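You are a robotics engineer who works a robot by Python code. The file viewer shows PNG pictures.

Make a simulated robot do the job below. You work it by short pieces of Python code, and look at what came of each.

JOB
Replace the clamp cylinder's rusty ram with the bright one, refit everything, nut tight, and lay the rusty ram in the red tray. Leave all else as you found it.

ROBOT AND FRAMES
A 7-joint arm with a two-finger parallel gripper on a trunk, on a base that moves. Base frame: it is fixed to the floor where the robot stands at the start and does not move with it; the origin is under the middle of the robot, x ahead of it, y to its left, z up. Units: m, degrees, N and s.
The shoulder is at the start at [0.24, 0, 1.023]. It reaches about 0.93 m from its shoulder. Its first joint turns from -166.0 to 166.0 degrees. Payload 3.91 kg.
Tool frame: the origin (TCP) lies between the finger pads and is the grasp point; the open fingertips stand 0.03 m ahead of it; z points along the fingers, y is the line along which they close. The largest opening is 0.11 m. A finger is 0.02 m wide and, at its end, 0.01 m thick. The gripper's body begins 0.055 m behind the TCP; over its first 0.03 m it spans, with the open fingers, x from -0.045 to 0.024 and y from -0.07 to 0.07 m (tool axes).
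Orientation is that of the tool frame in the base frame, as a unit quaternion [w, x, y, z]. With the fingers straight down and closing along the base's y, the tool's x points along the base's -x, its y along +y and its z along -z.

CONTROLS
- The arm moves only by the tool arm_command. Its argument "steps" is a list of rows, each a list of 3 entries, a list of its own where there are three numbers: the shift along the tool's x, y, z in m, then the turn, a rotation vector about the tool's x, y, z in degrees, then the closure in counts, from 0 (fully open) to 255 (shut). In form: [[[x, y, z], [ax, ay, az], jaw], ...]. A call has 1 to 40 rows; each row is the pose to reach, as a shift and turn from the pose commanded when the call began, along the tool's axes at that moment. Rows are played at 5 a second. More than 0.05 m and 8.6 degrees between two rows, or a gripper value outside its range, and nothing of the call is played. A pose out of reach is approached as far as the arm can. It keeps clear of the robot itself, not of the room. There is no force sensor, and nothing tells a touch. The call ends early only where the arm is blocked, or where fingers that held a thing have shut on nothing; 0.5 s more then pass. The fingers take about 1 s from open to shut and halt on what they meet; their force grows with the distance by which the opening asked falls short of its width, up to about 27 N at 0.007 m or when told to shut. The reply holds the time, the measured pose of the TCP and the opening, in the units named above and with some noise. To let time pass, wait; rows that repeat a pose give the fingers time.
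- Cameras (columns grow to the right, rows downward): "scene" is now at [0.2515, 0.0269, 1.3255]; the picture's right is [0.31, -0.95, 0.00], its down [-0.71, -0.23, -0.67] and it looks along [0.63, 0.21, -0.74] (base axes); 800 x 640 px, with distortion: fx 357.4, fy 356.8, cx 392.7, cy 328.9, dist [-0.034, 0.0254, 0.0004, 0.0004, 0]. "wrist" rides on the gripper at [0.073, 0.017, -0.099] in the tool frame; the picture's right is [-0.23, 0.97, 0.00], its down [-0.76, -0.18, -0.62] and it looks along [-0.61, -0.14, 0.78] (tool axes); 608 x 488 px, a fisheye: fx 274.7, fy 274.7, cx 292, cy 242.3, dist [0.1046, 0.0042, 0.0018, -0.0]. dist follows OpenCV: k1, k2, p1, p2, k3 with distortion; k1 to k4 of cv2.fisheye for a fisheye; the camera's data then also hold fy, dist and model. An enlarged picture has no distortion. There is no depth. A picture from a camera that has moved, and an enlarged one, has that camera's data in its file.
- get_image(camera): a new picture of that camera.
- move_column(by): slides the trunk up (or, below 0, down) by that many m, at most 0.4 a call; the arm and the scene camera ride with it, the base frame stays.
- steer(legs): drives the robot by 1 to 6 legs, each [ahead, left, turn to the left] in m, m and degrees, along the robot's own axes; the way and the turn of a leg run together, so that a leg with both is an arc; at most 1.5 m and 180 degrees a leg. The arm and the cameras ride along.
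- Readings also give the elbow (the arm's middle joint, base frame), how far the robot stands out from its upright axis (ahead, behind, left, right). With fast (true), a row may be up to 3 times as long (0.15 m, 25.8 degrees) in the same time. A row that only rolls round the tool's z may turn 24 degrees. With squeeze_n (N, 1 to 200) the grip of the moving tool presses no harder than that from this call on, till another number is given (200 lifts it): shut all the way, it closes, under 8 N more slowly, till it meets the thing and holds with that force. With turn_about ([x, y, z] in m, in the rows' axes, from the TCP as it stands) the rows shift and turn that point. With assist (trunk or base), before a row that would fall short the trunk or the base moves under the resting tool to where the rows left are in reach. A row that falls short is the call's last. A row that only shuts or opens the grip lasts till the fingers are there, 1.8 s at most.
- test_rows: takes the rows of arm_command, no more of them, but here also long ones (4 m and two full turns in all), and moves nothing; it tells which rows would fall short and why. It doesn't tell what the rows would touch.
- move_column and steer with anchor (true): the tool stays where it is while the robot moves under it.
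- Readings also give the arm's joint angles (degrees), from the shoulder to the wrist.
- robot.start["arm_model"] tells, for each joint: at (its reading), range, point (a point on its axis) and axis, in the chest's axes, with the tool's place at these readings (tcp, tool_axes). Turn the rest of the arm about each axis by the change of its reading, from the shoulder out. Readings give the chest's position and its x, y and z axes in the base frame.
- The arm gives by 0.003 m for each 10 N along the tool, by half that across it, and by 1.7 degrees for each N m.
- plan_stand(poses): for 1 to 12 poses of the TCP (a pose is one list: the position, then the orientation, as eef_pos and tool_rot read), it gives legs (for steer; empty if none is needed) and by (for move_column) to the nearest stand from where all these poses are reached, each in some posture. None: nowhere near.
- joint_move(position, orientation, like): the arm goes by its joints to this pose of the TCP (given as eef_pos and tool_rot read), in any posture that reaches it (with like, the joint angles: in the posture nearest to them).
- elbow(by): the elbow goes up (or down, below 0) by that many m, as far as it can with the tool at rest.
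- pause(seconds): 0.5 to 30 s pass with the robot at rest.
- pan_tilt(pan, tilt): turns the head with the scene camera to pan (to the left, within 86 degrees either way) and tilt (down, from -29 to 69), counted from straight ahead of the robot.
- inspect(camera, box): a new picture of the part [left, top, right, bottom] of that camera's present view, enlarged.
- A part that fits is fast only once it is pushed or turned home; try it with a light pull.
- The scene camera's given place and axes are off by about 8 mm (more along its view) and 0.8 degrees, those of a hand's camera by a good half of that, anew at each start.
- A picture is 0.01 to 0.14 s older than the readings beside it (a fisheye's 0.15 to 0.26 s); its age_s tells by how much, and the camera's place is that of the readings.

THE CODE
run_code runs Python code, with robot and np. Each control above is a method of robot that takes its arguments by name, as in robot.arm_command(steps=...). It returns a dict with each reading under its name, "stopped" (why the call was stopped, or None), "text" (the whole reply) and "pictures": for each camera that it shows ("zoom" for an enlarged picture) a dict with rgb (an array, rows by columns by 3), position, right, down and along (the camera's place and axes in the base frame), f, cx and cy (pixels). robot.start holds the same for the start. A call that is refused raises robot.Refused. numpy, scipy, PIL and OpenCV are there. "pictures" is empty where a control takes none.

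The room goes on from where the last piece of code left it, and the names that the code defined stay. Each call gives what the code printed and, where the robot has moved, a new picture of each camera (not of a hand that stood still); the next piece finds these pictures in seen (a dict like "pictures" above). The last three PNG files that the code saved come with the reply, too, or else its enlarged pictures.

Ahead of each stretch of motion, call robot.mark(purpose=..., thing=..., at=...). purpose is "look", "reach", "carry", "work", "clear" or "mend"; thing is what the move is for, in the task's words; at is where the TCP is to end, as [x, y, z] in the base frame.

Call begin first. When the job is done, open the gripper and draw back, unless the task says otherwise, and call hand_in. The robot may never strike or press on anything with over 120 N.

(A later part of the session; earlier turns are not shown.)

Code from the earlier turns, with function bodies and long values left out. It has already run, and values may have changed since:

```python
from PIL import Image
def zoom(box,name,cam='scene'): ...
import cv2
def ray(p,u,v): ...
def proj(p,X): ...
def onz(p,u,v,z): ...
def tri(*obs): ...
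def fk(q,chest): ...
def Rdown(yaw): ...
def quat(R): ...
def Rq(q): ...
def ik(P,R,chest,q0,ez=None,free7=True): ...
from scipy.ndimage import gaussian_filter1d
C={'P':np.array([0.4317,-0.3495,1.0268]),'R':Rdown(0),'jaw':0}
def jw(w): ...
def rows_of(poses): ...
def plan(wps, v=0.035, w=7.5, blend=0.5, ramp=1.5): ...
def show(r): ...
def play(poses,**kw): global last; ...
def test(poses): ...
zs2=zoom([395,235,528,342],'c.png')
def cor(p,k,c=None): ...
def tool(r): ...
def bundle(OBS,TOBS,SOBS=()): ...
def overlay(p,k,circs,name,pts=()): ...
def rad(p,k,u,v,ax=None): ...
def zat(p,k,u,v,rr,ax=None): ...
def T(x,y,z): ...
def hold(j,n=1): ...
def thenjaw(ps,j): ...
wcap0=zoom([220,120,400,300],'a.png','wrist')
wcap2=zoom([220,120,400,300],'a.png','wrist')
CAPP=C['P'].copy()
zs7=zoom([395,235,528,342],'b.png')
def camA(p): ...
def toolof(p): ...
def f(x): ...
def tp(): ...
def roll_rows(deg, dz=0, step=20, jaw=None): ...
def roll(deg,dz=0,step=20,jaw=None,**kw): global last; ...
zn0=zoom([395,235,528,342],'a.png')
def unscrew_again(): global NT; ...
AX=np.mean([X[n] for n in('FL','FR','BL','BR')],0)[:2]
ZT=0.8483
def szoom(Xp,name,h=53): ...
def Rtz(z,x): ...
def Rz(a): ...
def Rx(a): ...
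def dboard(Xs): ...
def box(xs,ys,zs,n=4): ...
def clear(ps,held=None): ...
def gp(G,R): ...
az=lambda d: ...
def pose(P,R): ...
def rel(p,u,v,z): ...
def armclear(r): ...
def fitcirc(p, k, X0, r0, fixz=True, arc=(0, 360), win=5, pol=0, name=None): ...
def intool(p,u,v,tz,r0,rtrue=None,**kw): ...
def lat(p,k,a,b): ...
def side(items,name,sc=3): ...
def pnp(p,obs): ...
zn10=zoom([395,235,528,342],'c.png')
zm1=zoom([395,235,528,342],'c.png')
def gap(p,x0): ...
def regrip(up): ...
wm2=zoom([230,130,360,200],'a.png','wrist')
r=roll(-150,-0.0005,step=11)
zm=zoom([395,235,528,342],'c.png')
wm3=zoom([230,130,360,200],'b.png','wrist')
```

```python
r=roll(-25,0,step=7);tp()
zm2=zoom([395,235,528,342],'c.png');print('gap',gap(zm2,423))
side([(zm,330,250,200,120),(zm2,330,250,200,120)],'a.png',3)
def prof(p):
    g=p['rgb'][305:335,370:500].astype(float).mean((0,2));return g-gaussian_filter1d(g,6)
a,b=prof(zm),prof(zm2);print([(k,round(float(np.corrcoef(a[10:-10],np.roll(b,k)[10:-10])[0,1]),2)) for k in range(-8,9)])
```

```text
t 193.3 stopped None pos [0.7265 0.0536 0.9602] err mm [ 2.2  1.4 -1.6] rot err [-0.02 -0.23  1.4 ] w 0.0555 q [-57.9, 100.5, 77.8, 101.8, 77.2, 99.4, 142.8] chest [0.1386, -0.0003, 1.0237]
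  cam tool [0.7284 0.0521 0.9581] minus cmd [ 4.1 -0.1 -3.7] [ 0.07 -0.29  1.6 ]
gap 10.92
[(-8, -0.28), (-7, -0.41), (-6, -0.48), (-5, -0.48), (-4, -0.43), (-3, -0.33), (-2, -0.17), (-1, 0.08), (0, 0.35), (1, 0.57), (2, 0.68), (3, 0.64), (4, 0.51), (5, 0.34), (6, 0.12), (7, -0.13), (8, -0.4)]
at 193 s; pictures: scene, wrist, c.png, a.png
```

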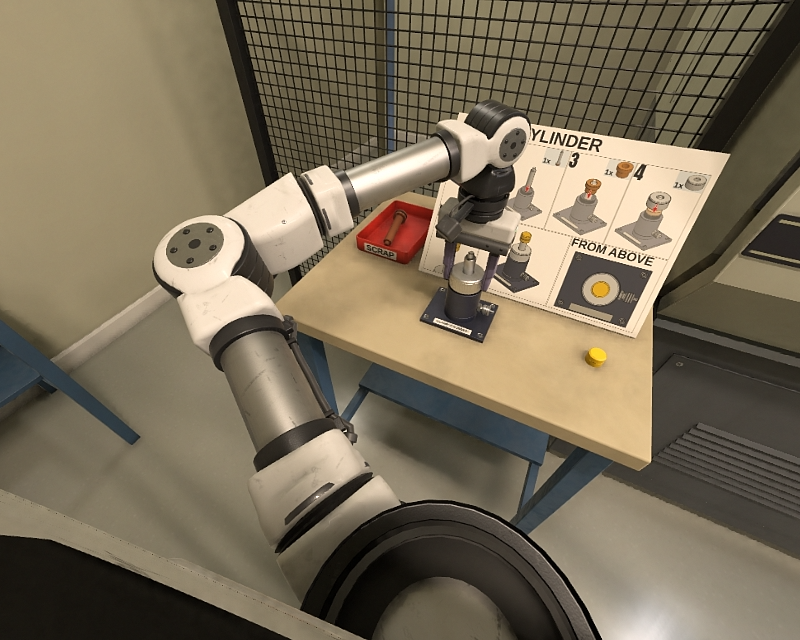

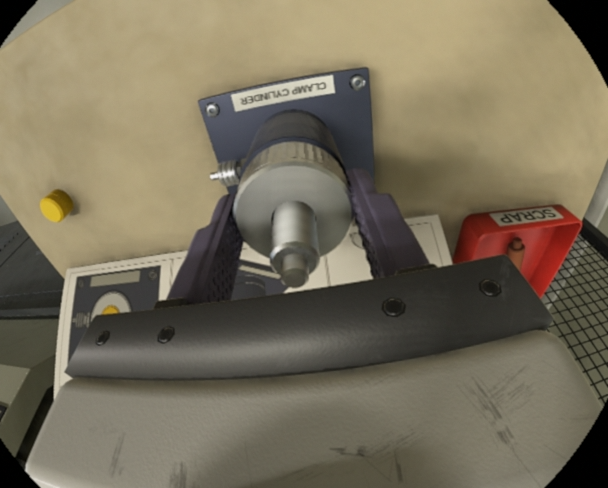

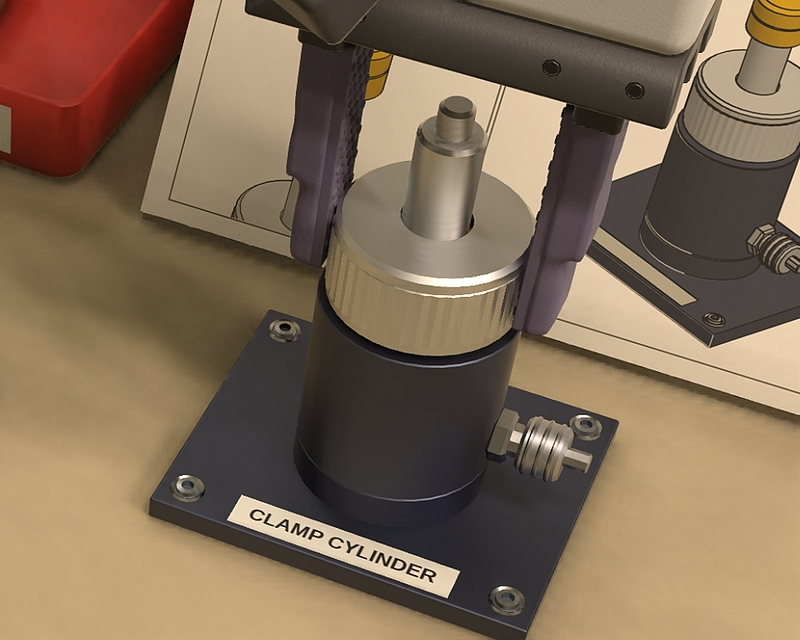

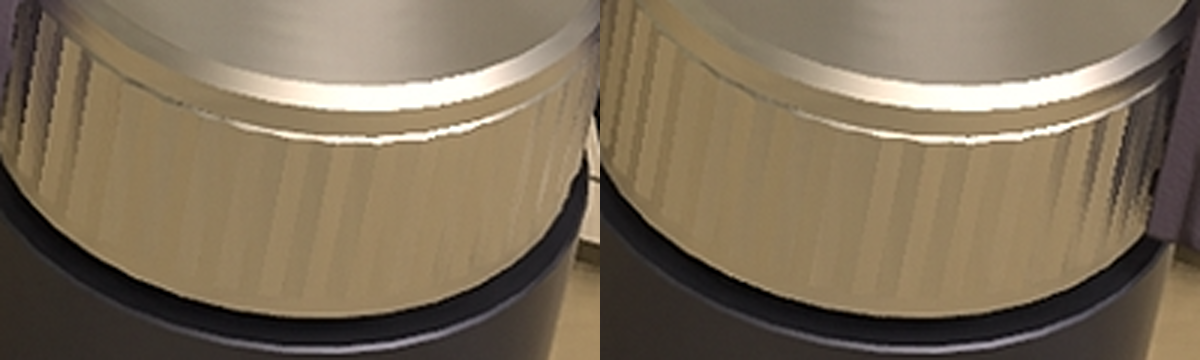

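```python
def gap2(p,x0):
    out=[]
    for x in range(x0-22,x0+36):
        col=p['rgb'][325:385,x].astype(float);d=np.gradient(col[:,0]);i=d.argmin()
        w=np.clip(-d[i-2:i+3],0,None);e1=(w*np.arange(i-2,i+3)).sum()/w.sum()
        b=col[:,2];j=i+5+b[i+5:i+20].argmax();w=b[j-2:j+3]-b[j-2:j+3].min();e2=(w*np.arange(j-2,j+3)).sum()/w.sum();out.append(e2-e1)
    return round(np.mean(out),3),round(np.std(out)/np.sqrt(len(out)),3)
print('orig',gap2(zn0,410),gap2(zs2,410),gap2(zs7,410),'before',gap2(zm,423),'after',gap2(zm2,422))
wm4=zoom([230,130,360,200],'b.png','wrist')
side([(wm2,100,170,420,200),(wm3,100,170,420,200),(wm4,100,170,420,200)],'a.png',1)
Image.fromarray(np.vstack([cv2.resize(p['rgb'][190:370,60:540],None,fx=2,fy=2) for p in(wm2,wm3,wm4)])).save('a.png')
```

```text
orig (np.float64(11.045), np.float64(0.023)) (np.float64(11.011), np.float64(0.021)) (np.float64(11.054), np.float64(0.022)) before (np.float64(10.867), np.float64(0.077)) after (np.float64(10.918), np.float64(0.02))
at 193 s; pictures: b.png, a.png
```

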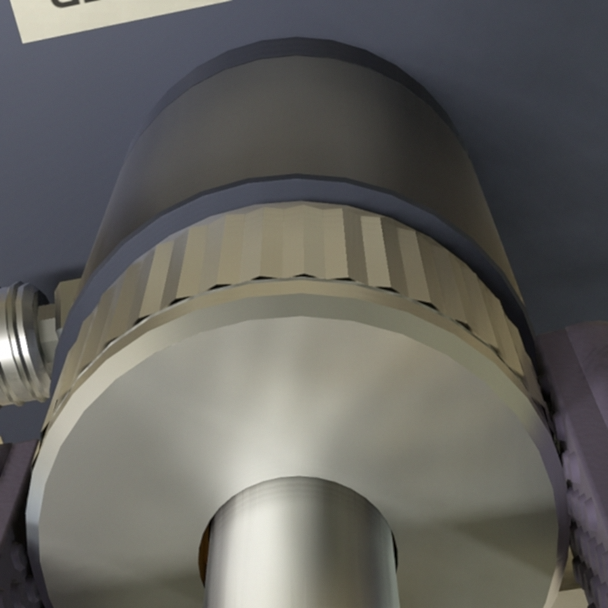

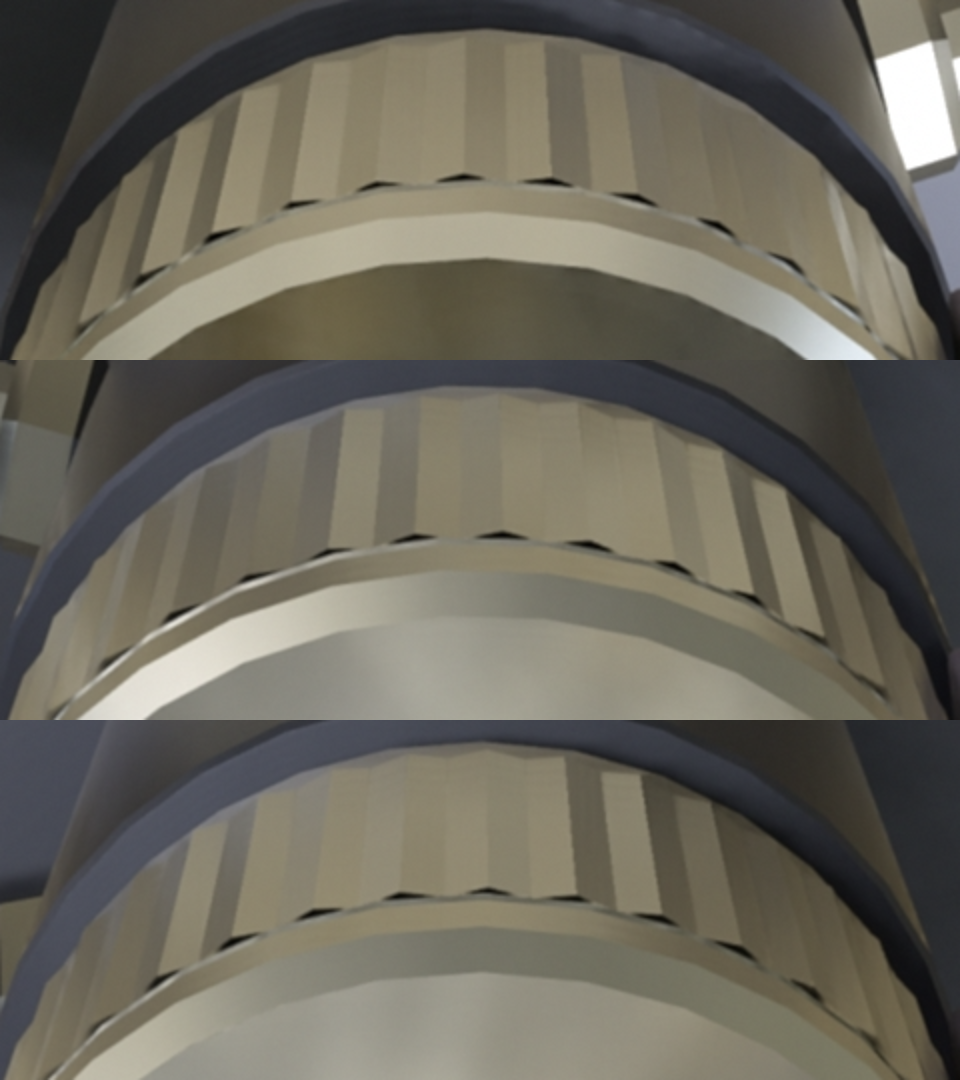

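```python
robot.mark(purpose='clear',thing='nut',at=[0.727,0.053,1.03])
r=play(hold(jw(0.074)));AXN=C['P'][:2].copy()
K=CAPP+[-0.0022,-0.001,0.004]
robot.mark(purpose='reach',thing='yellow cap',at=[float(v) for v in K])
ps=plan([(C['P']+[0,0,0.03],Rdown(-8),None,0.02),(C['P']+[0,0,0.085],Rdown(15),None),(K+[0.02,0.11,0.15],Rdown(55),jw(0.055)),(K+[0,0,0.04],Rdown(88),jw(0.048)),(K+[0,0,0.002],Rdown(90),jw(0.045),0.014),(K,None,None,0.0015)],w=8)
c=clear(ps)
if 'every row' in test(ps):
    r=play(ps);tp()
    wcap3=zoom([220,120,400,300],'a.png','wrist');zc3=zoom([395,235,528,342],'c.png')
    for n,p in dict(wcap0=wcap0,wcap2=wcap2,wcap3=wcap3).items():
        im=p['rgb'].astype(float);m=((im[...,0]-im[...,2])>0.62*im[...,0]).astype(np.uint8);nn,lb,st,ce=cv2.connectedComponentsWithStats(m);i=1+st[1:,4].argmax();print(n,st[i],ce[i])
```

```text
t 194.1 stopped None pos [0.7265 0.0538 0.9602] err mm [ 2.2  1.6 -1.6] rot err [ 0.09 -0.24  0.02] w 0.0747 q [-57.8, 100.5, 77.7, 101.7, 77.2, 99.5, 144.2] chest [0.1386, -0.0002, 1.0237]
min board/z (hand, held) [0.052  0.8527]
20 every row is in reach
t 198.3 stopped None pos [ 0.6913 -0.1842  0.8848] err mm [ 3.2  1.6 -1.7] rot err [0.08 0.08 0.  ] w 0.0454 q [-30.4, 106.2, 92.8, 105.3, 75.0, 83.3, 16.8] chest [0.1387, -0.0002, 1.0235]
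  cam tool [ 0.6925 -0.1865  0.8817] minus cmd [ 4.4 -0.7 -4.8] [0.1  0.09 0.13]
wcap0 [  157   159   180   246 29251] [247.6577 303.7878]
wcap2 [  157   201   180   205 29093] [248.1217 304.7367]
wcap3 [  162   193   178   200 28389] [250.7024 294.8343]
at 198 s; pictures: scene, wrist, a.png, c.png
```

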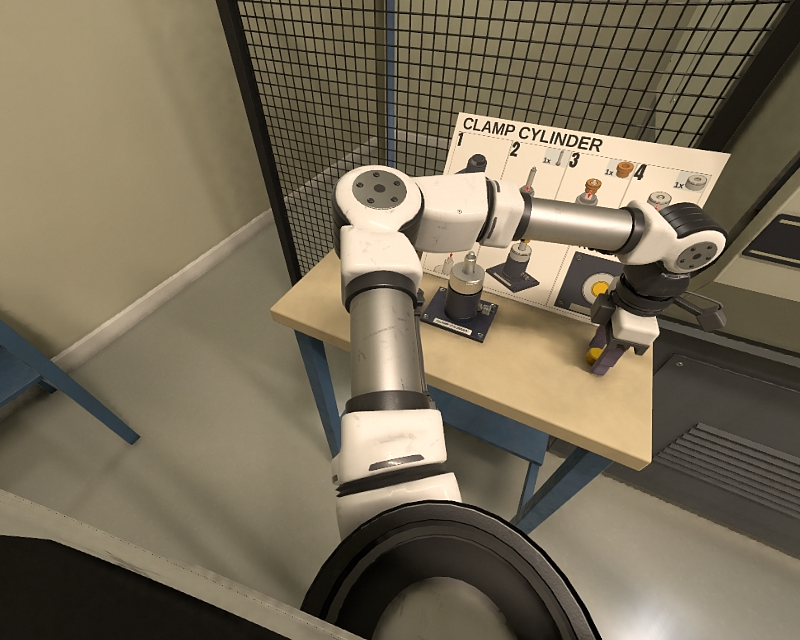

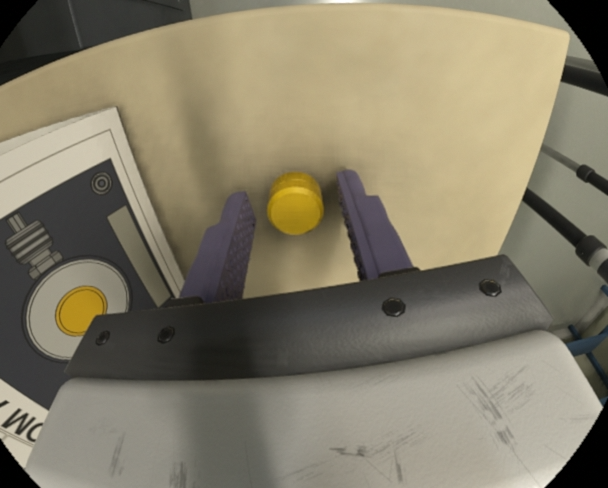

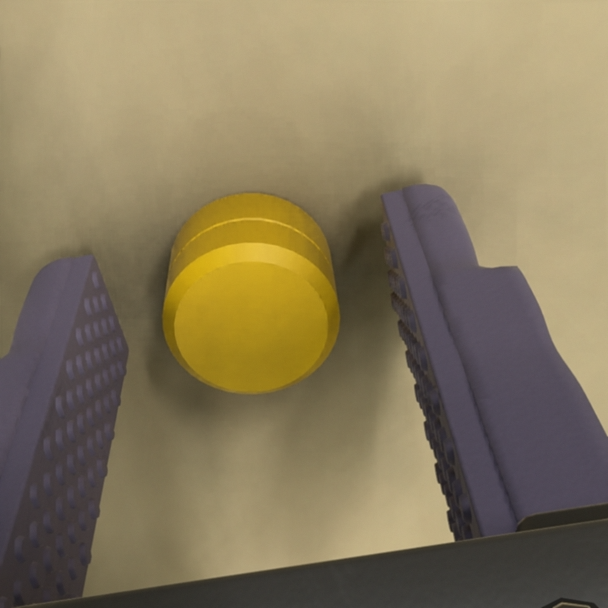

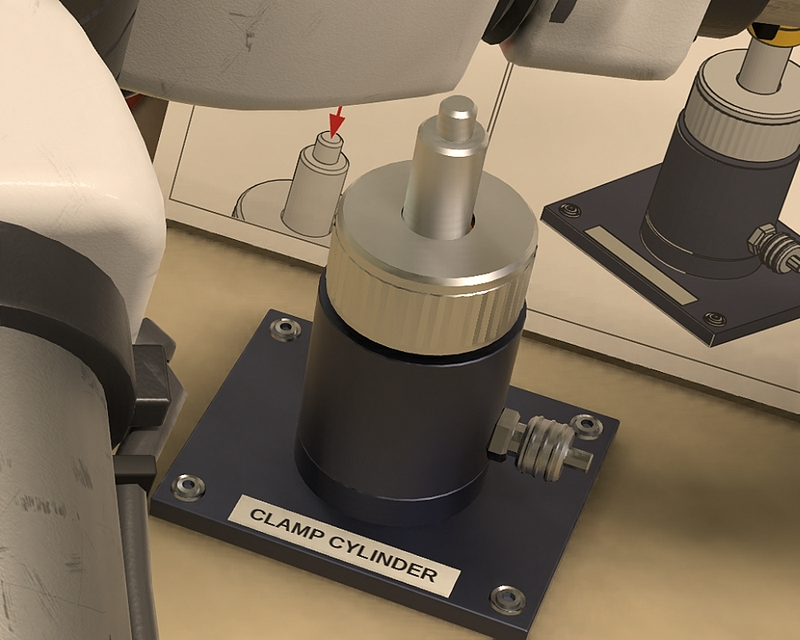

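```python
r=play(hold(255));tp();wcap4=zoom([220,120,400,300],'a.png','wrist')
assert 0.025<r['width']<0.029
K=C['P'].copy();H=np.array([*AXN,K[2]+0.9935-ZT])
robot.mark(purpose='carry',thing='yellow cap',at=[0.727,0.052,1.016])
ps=plan([(K+[0,0,0.02],None,None,0.015),(np.array([K[0]+0.02,K[1]+0.13,H[2]+0.005]),None,None),(H+[-0.005,-0.035,0.012],None,None),(H+[0,0,0.004],None,None,0.02),(H,None,None,0.0015)])
if 'every row' in test(ps):
    r=play(ps);tp()
    wcap5=zoom([220,120,400,300],'b.png','wrist');zc5=zoom([405,190,538,297],'c.png');wcap6=zoom([220,50,370,200],'a.png','wrist')
```

```text
t 199.1 stopped None pos [ 0.6912 -0.1843  0.8848] err mm [ 3.1  1.5 -1.7] rot err [ 0.16 -0.    0.  ] w 0.0269 q [-30.4, 106.2, 92.8, 105.3, 75.0, 83.2, 16.8] chest [0.1386, -0.0002, 1.0235]
  cam tool [ 0.6925 -0.1865  0.8817] minus cmd [ 4.4 -0.7 -4.8] [0.09 0.08 0.13]
15 every row is in reach
t 202.3 stopped None pos [0.7281 0.0508 1.0308] err mm [ 3.8 -1.4 -0.9] rot err [ 0.16 -0.    0.  ] w 0.0269 q [-57.4, 109.8, 76.0, 96.2, 68.4, 101.0, 47.1] chest [0.1387, -0.0002, 1.0231]
  cam tool [0.7271 0.0505 1.0271] minus cmd [ 2.8 -1.7 -4.6] [0.14 0.19 0.15]
at 202 s; pictures: scene, wrist, b.png, c.png, a.png
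```

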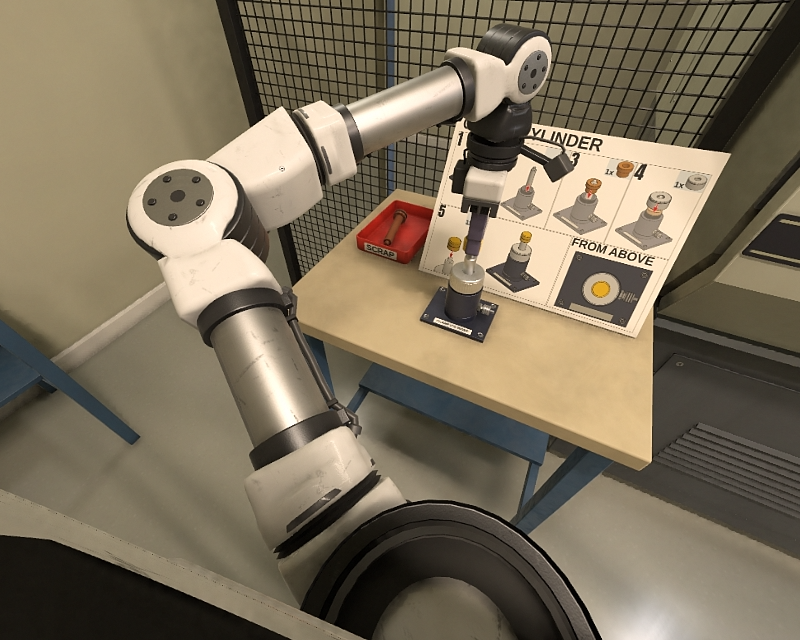

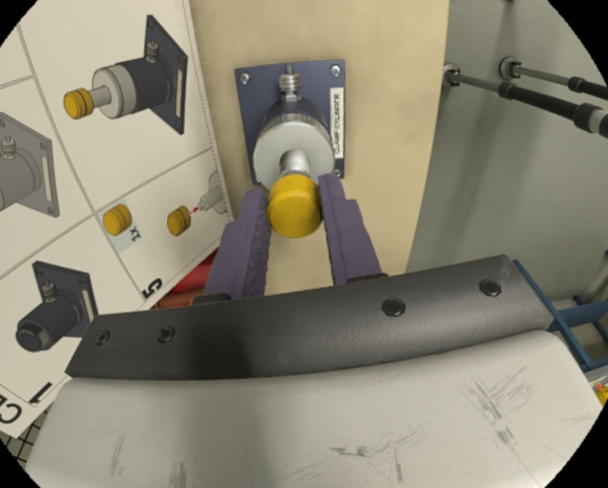

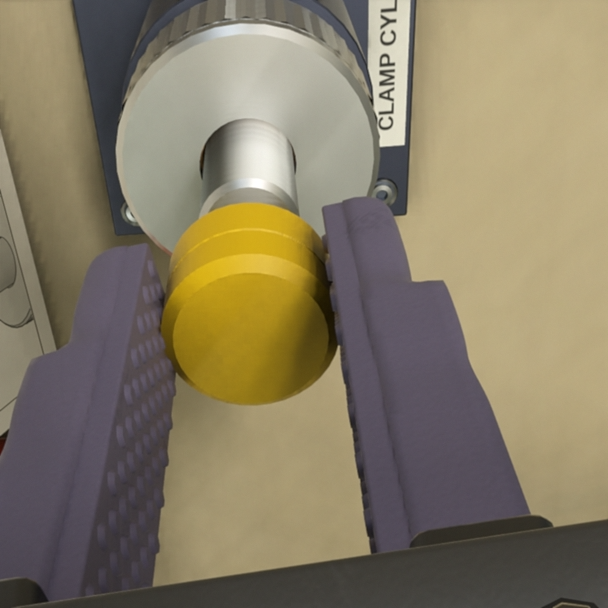

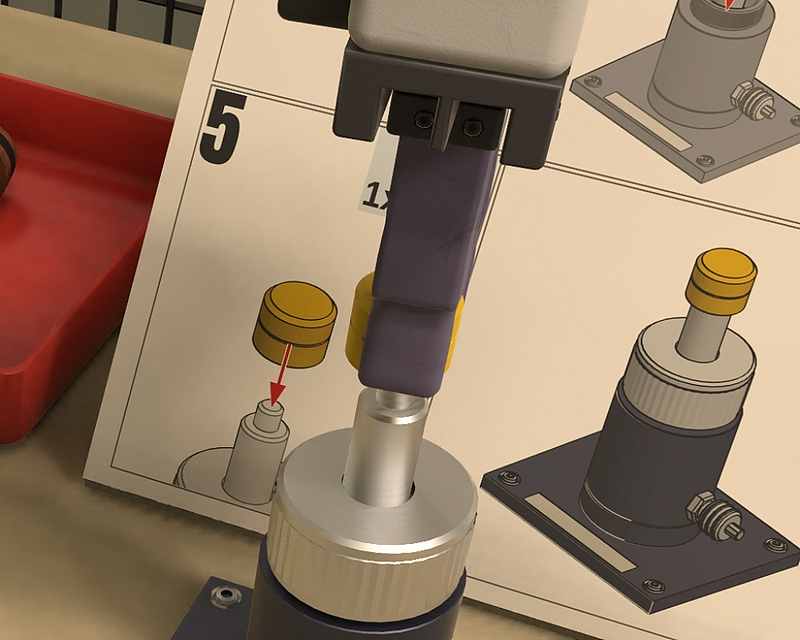

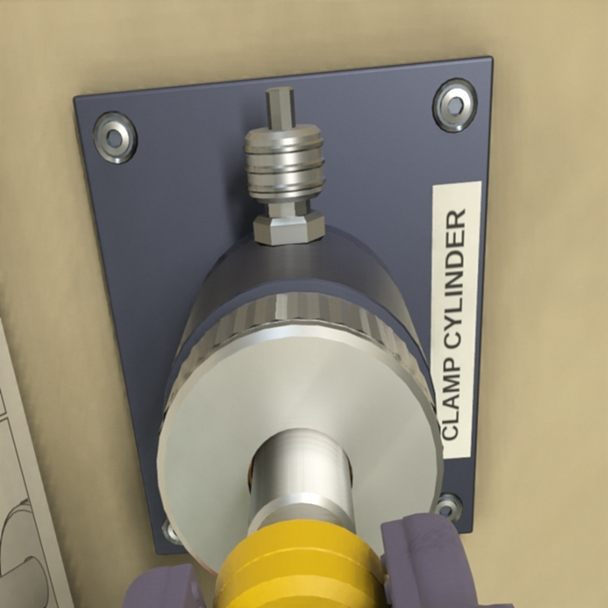

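```python
Image.fromarray(cv2.resize(zc5['rgb'][280:480,320:500],None,fx=4,fy=4,interpolation=cv2.INTER_CUBIC)).save('a.png')
def edge(p,v,u0,w=6):
    g=p['rgb'][v-1:v+2,u0-w:u0+w+1].astype(float).mean(0);m=np.linalg.norm(np.gradient(g,axis=0),axis=1);i=np.clip(m.argmax(),1,2*w-1)
    return (u0-w+float((m[i-1:i+2]*np.arange(i-1,i+2)).sum()/m[i-1:i+2].sum()),v)
def late(p,k,a,b):return lat(p,k,edge(p,a[1],a[0]),edge(p,b[1],b[0]))
print('scene cap',late(zc5,'s',(347,335),(456,340)),'rod',late(zc5,'s',(355,420),(423,428)),late(zc5,'s',(349,460),(416,468)))
print('ref   cap',late(zs2,'s',(392,110),(499,118)),'rod',late(zs2,'s',(399,165),(469,172)))
print('wrist cap',late(wcap5,'w',(168,275),(326,265)),late(wcap5,'w',(180,378),(318,378)),'rod',late(wcap5,'w',(202,195),(298,195)))
print('ref   cap',late(wcap0,'w',(166,275),(326,265)),late(wcap0,'w',(178,378),(317,378)),'rod',late(wcap0,'w',(199,207),(301,207)))
```

```text
scene cap (2.3, 26.8, 0.9992) rod (0.45, 19.1, 0.9713) (0.45, 19.1, 0.9576)
ref   cap (0.05, 28.1, 0.9845) rod (0.05, 19.1, 0.9662)
wrist cap (1.15, 25.9, 0.9955) (0.8, 20.6, 1.0251) rod (1.65, 17.9, 0.963)
ref   cap (-0.9, 26.8, 0.9832) (-0.6, 20.4, 1.0122) rod (-0.5, 19.8, 0.9567)
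at 202 s; pictures: a.png
```

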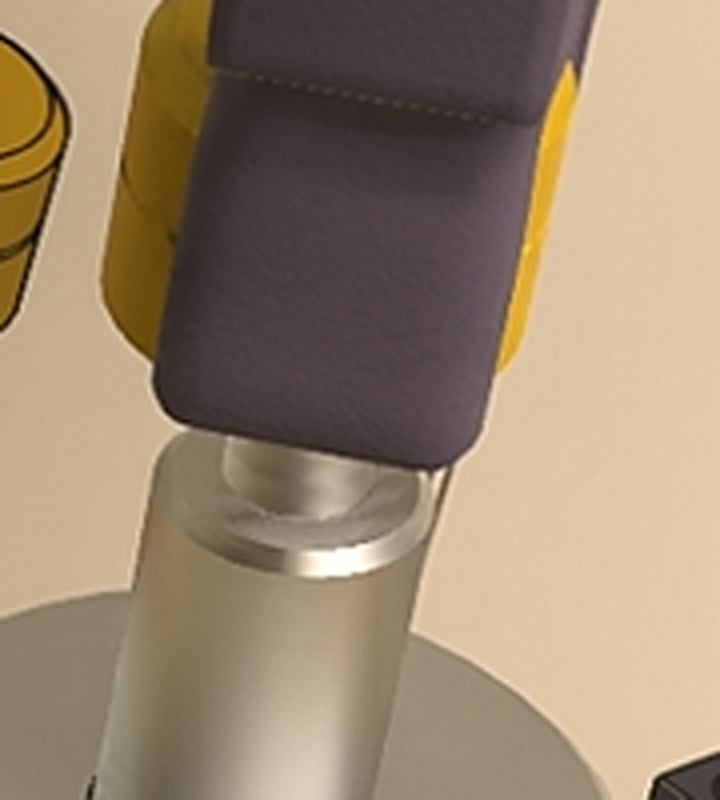

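```python
print(lat(zc5,'s',(346.6,341),(452.3,352.5)))
P_=C['P']+[-0.0003,-0.0012,0]
robot.mark(purpose='work',thing='yellow cap',at=[0.727,0.051,1.016])
r=play(plan([(P_+[0,0,-0.002],None,None,0.002),(P_+[0,0,-0.011],None,None,0.003),(P_+[0,0,-0.0215],None,None,0.004)],ramp=1));Pp,_=tp()
wcap7=zoom([220,120,400,300],'b.png','wrist');zc7=zoom([405,190,538,297],'c.png')
```

```text
(1.6, 27.8, 0.9965)
t 204.1 stopped None pos [0.7257 0.0507 1.0163] err mm [ 1.7 -0.3  6.1] rot err [-0.   -0.32  0.  ] w 0.0269 q [-57.7, 108.7, 77.0, 97.7, 69.6, 99.7, 46.4] chest [0.1391, 0.0002, 1.0246]
  cam tool [0.7265 0.0499 1.0137] minus cmd [ 2.5 -1.1  3.5] [ 0.16 -0.15  0.16]
at 204 s; pictures: scene, wrist, b.png, c.png
```

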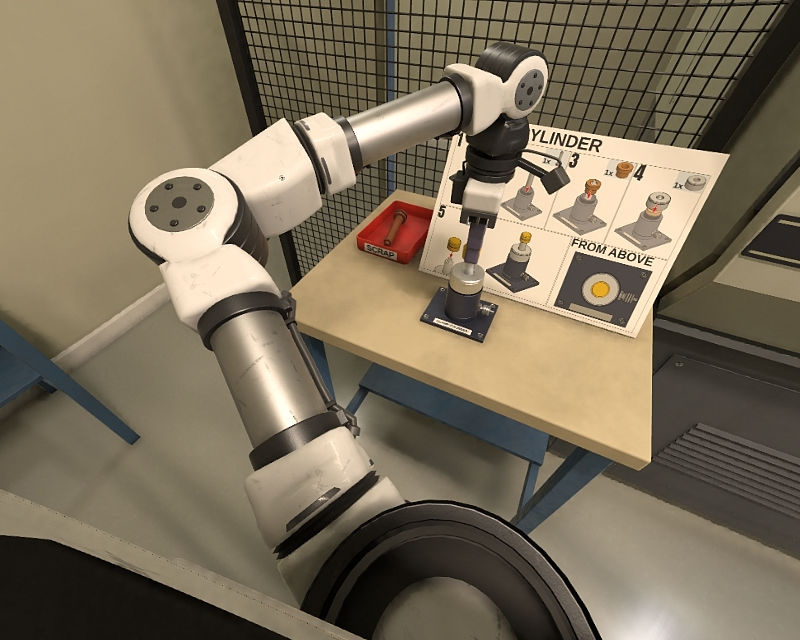

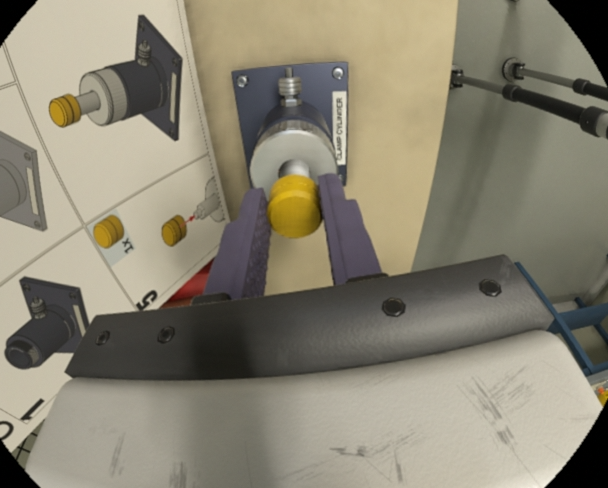

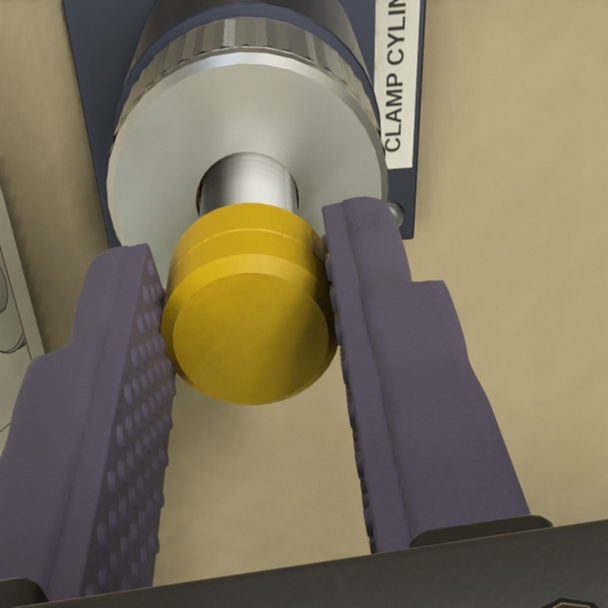

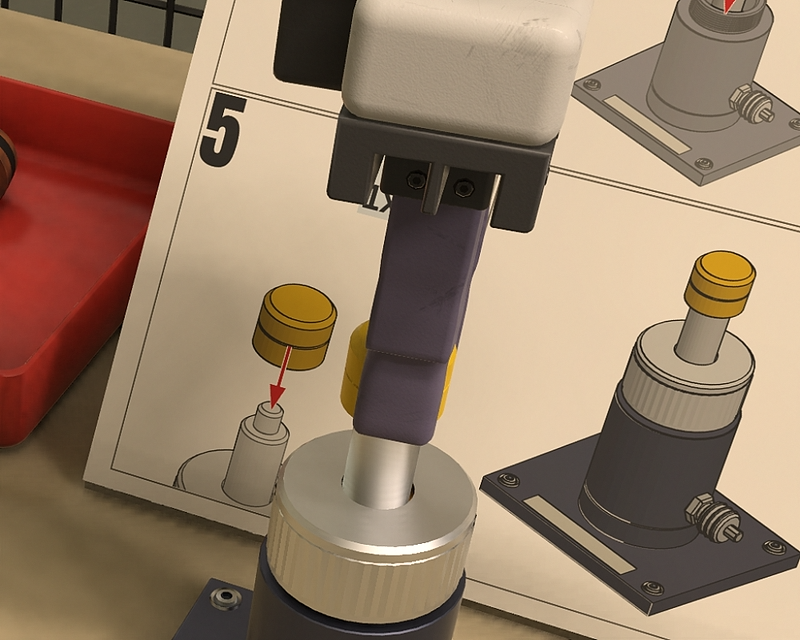

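```python
PH=C['P'].copy()
r=play([(PH+[0,0,dz],C['R'],255) for dz in(0.004,0.0075,0.009,0.0095,0.0097)]);tp()
wcap8=zoom([220,120,400,300],'b.png','wrist');zc8=zoom([405,190,538,297],'c.png')
def shift(a,b,box):
    x0,y0,x1,y1=box;g=lambda p:cv2.cvtColor(p['rgb'],cv2.COLOR_RGB2GRAY).astype(np.float32)
    m=cv2.matchTemplate(g(b)[y0-14:y1+14,x0-14:x1+14],g(a)[y0:y1,x0:x1],cv2.TM_CCOEFF_NORMED);j,i=np.unravel_index(m.argmax(),m.shape)
    sp=lambda l,c,r:0.5*(l-r)/(l-2*c+r)
    return np.array([i-14+sp(*m[j,i-1:i+2]),j-14+sp(*m[j-1:j+2,i])]).round(2)
print('finger',shift(zc7,zc8,(362,335,450,375)),'cap',shift(zc7,zc8,(335,315,362,420)),'nut',shift(zc7,zc8,(270,510,470,620)))
```

```text
t 205.3 stopped None pos [0.7257 0.0509 1.0171] err mm [ 1.7 -0.1 -2.8] rot err [0.08 0.08 0.  ] w 0.0269 q [-57.6, 108.9, 76.8, 97.4, 69.2, 100.0, 46.6] chest [0.1407, -0.0006, 1.024]
  cam tool [0.7268 0.05   1.015 ] minus cmd [ 2.8 -1.  -4.9] [0.13 0.11 0.21]
finger [ 1.4  -8.55] cap [ 0.94 -7.46] nut [ 0.32 -1.8 ]
at 205 s; pictures: scene, wrist, b.png, c.png
```

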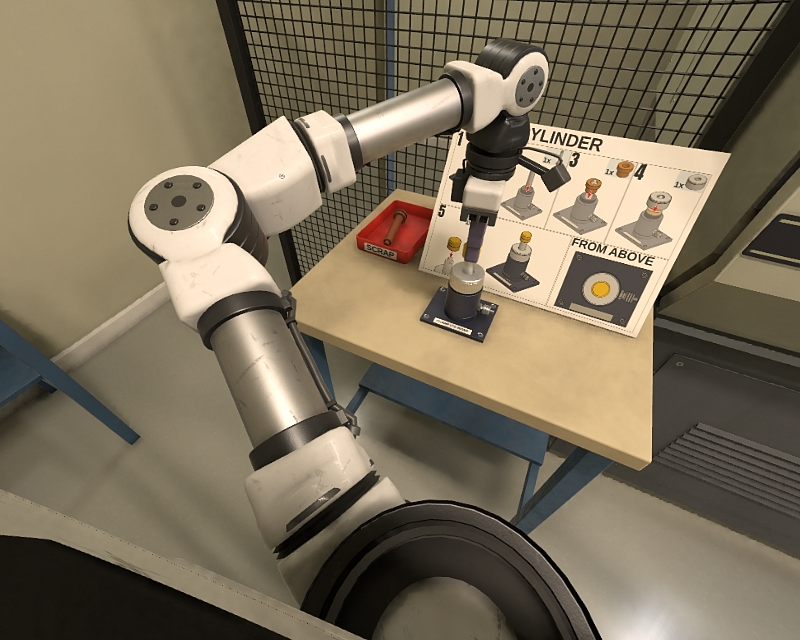

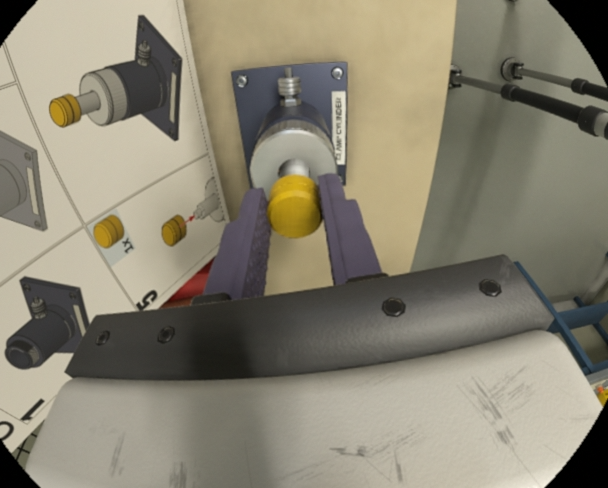

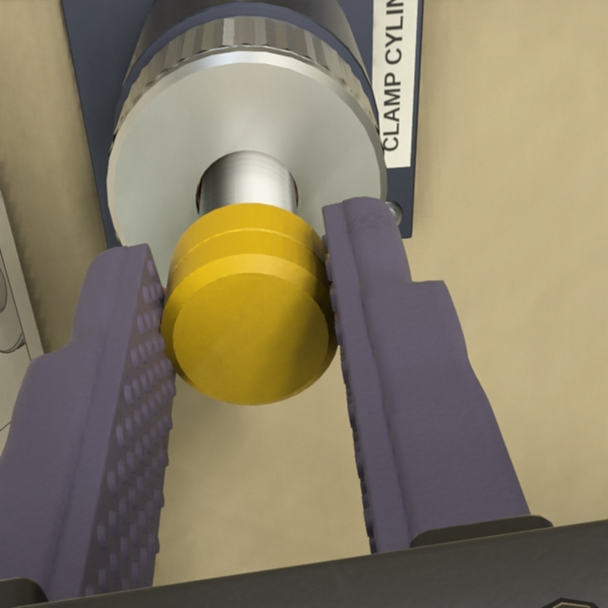

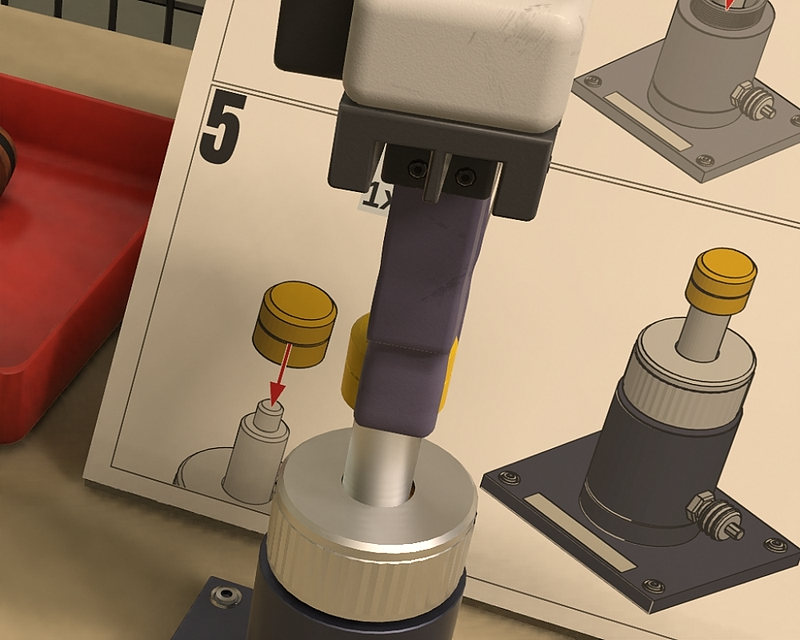

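```python
def shift2(a,b,box,guess):
    x0,y0,x1,y1=box;gx,gy=guess;g=lambda p:cv2.cvtColor(p['rgb'],cv2.COLOR_RGB2GRAY).astype(np.float32)
    m=cv2.matchTemplate(g(b)[y0+gy-10:y1+gy+10,x0+gx-10:x1+gx+10],g(a)[y0:y1,x0:x1],cv2.TM_CCOEFF_NORMED);j,i=np.unravel_index(m.argmax(),m.shape)
    sp=lambda l,c,r:0.5*(l-r)/(l-2*c+r)
    return np.array([gx+i-10+sp(*m[j,i-1:i+2]),gy+j-10+sp(*m[j-1:j+2,i])])
q5=cor(zc5,'s')
def fz(uv,xp=0.728-0.0135-0.014):
    o,d=ray(q5,*uv);return o+d*(xp-o[0])/d[0]
for n,p,g in(('pressed',zc7,(-7,53)),('pulled',zc8,(-5,45))):
    sf=shift2(zc5,p,(366,285,456,325),g);sn_=shift2(zc5,p,(270,510,470,620),(0,0));print(n,sf,sn_,(fz(np.array([411,304])+sf-sn_)-fz((411,304)))*1000)
print('cmd pressed -21.5, pulled -11.8')
cs=[(*AX,0.9802,0.0141),(*AX,0.9992,0.0119)]
def ov(p,box):
    q=cor(p,'s');x0,y0,x1,y1=box;im=cv2.resize(p['rgb'][y0:y1,x0:x1],None,fx=3,fy=3,interpolation=cv2.INTER_CUBIC);a=np.linspace(0,2*np.pi,70)
    for (x,y,z,rr) in cs+[(*AX,0.9242,0.0285)]:
        for u,v in proj(q,np.stack([x+rr*np.cos(a),y+rr*np.sin(a),z+0*a],1)):cv2.circle(im,(int((u-x0+.5)*3),int((v-y0+.5)*3)),1,(0,255,0),-1)
    return im
Image.fromarray(np.hstack([ov(zs2,(360,30,520,365)),ov(zc7,(310,300,470,635)),ov(zc8,(310,300,470,635))])).save('a.png')
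```

```text
pressed [-7.1665 51.8024] [-0.4274  1.6438] [  0.      -0.7685 -14.5583]
pulled [-5.844  43.1526] [-0.0955 -0.1248] [  0.      -0.6773 -12.5226]
cmd pressed -21.5, pulled -11.8
at 205 s; pictures: a.png
```

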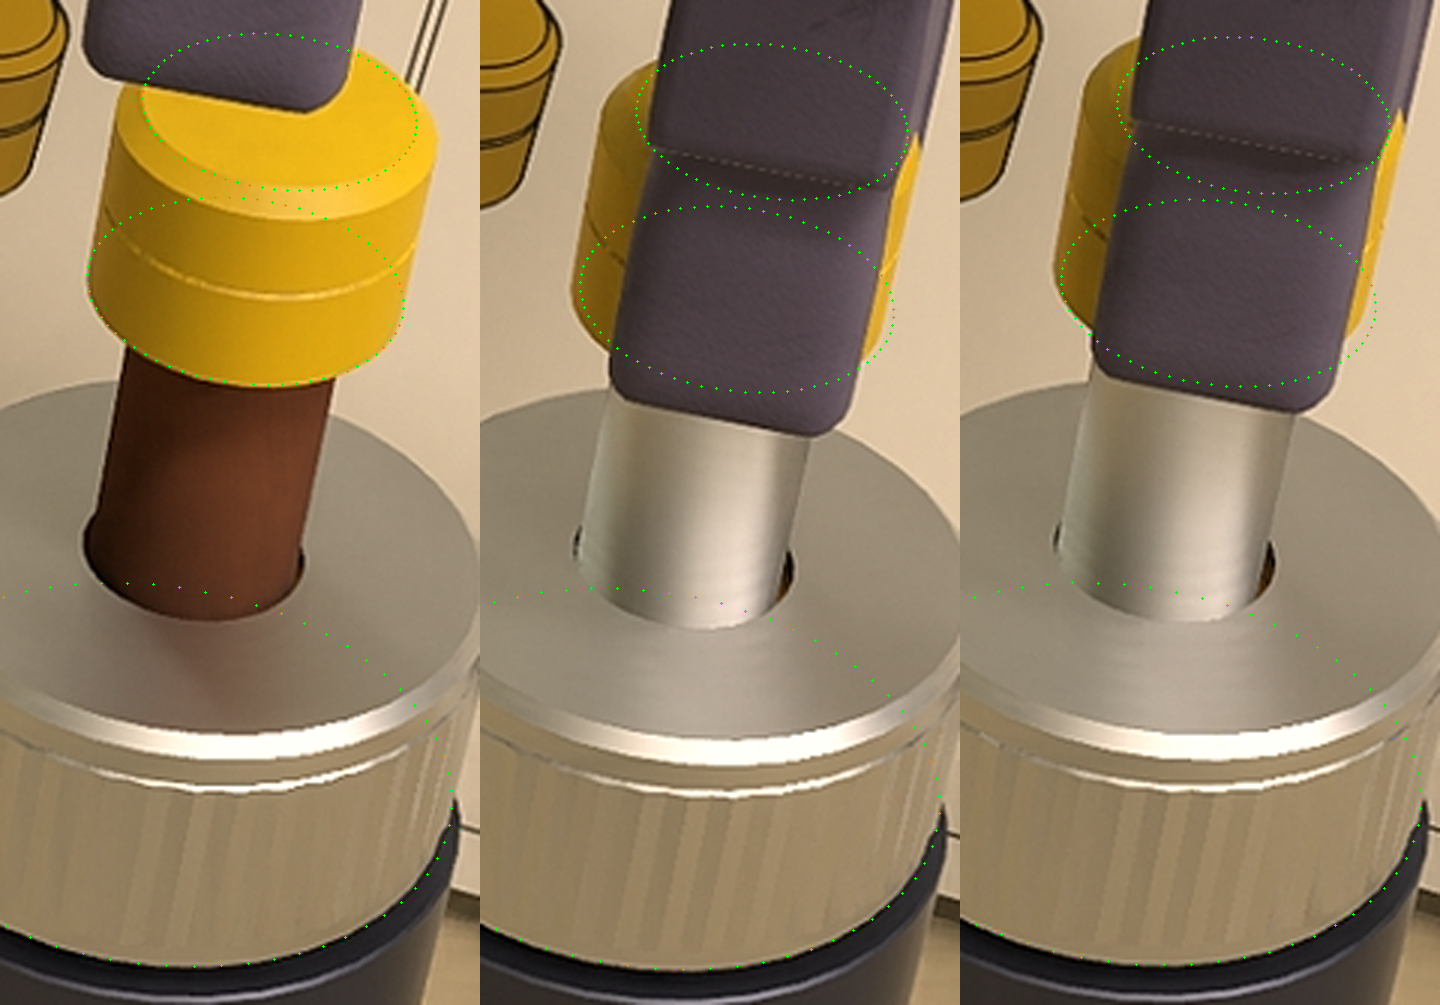

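```python
r=play(plan([(C['P']+[0,0,0.0125],None,None,0.004)],ramp=1));tp()
wcap9=zoom([220,120,400,300],'b.png','wrist');zc9=zoom([405,190,538,297],'c.png')
```

```text
t 206.4 stopped None pos [0.7252 0.052  1.0313] err mm [ 1.2  1.  -1.1] rot err [0.08 0.08 0.  ] w 0.0269 q [-57.5, 109.8, 75.9, 96.3, 68.4, 101.1, 47.0] chest [0.1407, -0.0006, 1.0241]
  cam tool [0.7263 0.05   1.0281] minus cmd [ 2.3 -1.  -4.3] [0.1  0.16 0.11]
at 206 s; pictures: scene, wrist, b.png, c.png
```

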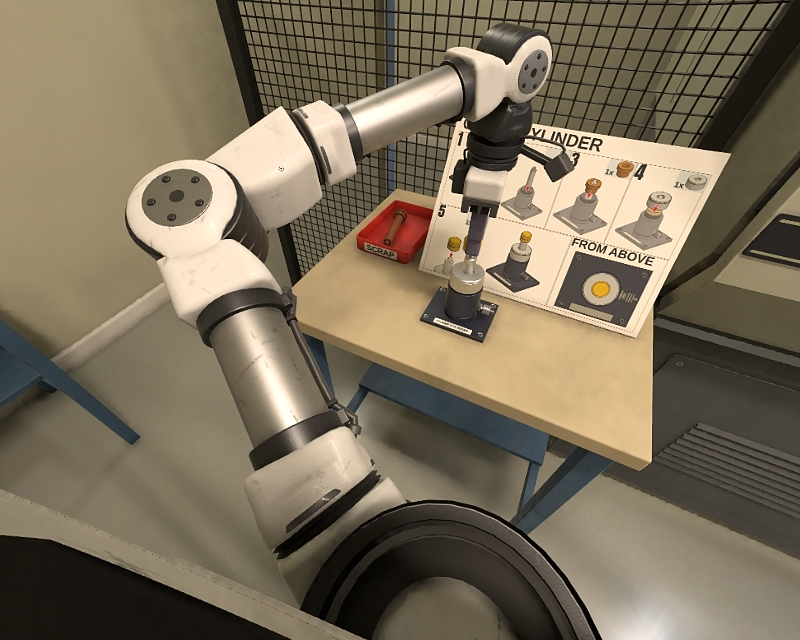

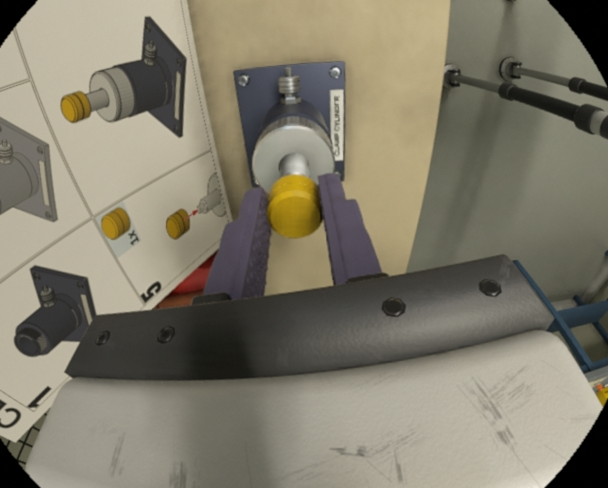

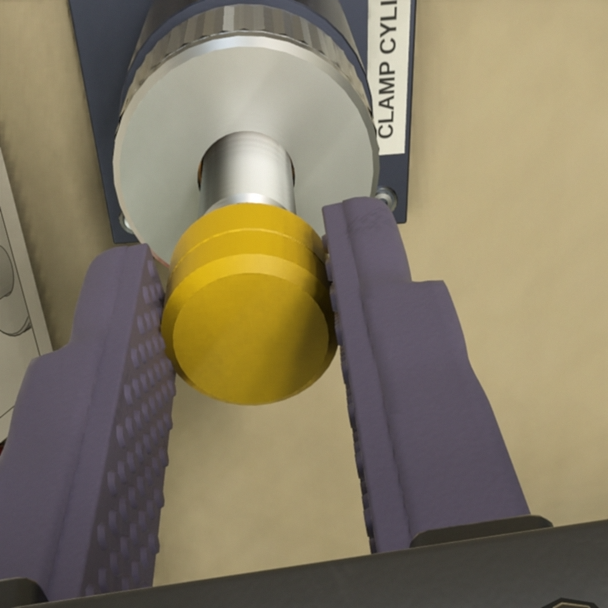

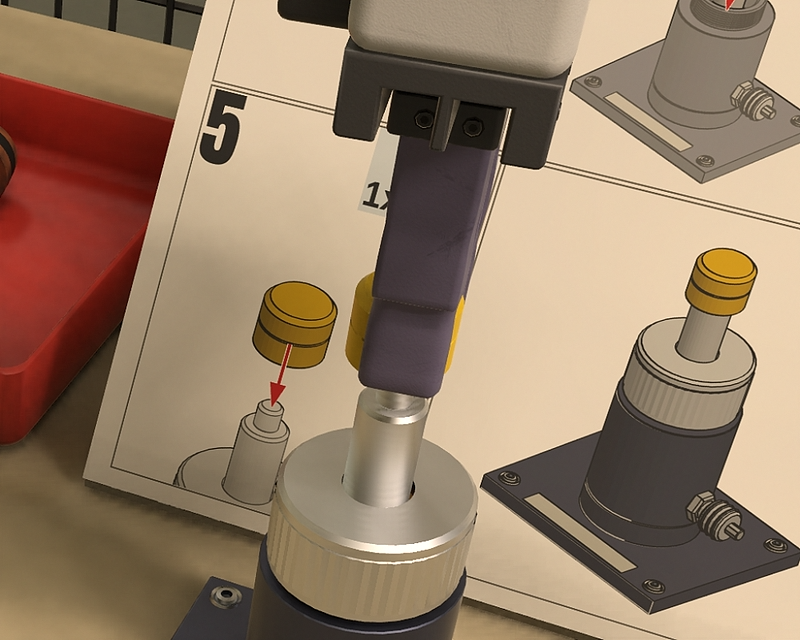

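```python
def fpos(p,dz):
    g=(int(round(0.49*dz)),int(round(-3.5*dz)))
    sf=shift2(zc5,p,(366,285,456,325),g);sn_=shift2(zc5,p,(270,510,470,620),(0,0));sc=shift2(zc5,p,(340,275,364,372),g)
    return ((fz(np.array([411,304])+sf-sn_)-fz((411,304)))*1000)[1:].round(2),((fz(np.array([352,325])+sc-sn_,0.728)-fz((352,325),0.728))*1000)[1:].round(2)
print('now',fpos(zc9,0),'pressed',fpos(zc7,-14.5),'pulled',fpos(zc8,-12.5))
print('wrist cap',late(wcap9,'w',(168,275),(326,265)),late(wcap9,'w',(180,378),(318,378)),'rod',late(wcap9,'w',(201,195),(296,195)))
P2=P_+[-0.0001,-0.0008,0]
robot.mark(purpose='work',thing='yellow cap',at=[0.727,0.051,1.016])
r=play(plan([(P2+[0,0,-0.002],None,None,0.002),(P2+[0,0,-0.011],None,None,0.004),(P2+[0,0,-0.0245],None,None,0.004)],ramp=1));tp()
zc10=zoom([405,190,538,297],'c.png');print('pressed',fpos(zc10,-15));wcap10=zoom([220,120,400,300],'b.png','wrist')
```

```text
now (array([-0.05, -0.04]), array([-0.01, -0.06])) pressed (array([ -0.77, -14.56]), array([ -0.93, -14.3 ])) pulled (array([ -0.68, -12.52]), array([ -0.83, -12.5 ]))
wrist cap (1.85, 26.1, 0.9952) (1.5, 20.8, 1.0252) rod (1.7, 18.2, 0.9625)
t 208.2 stopped None pos [0.7256 0.0498 1.0162] err mm [ 1.7 -0.4  9. ] rot err [ 0.08 -0.24 -0.08] w 0.0269 q [-57.6, 108.7, 77.0, 97.6, 69.6, 99.8, 46.4] chest [0.1388, 0.0002, 1.0246]
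  cam tool [0.7262 0.0501 1.0139] minus cmd [ 2.3 -0.1  6.7] [ 0.07 -0.08  0.31]
pressed (array([ -0.93, -14.66]), array([ -1.16, -14.46]))
at 208 s; pictures: scene, wrist, c.png, b.png
```

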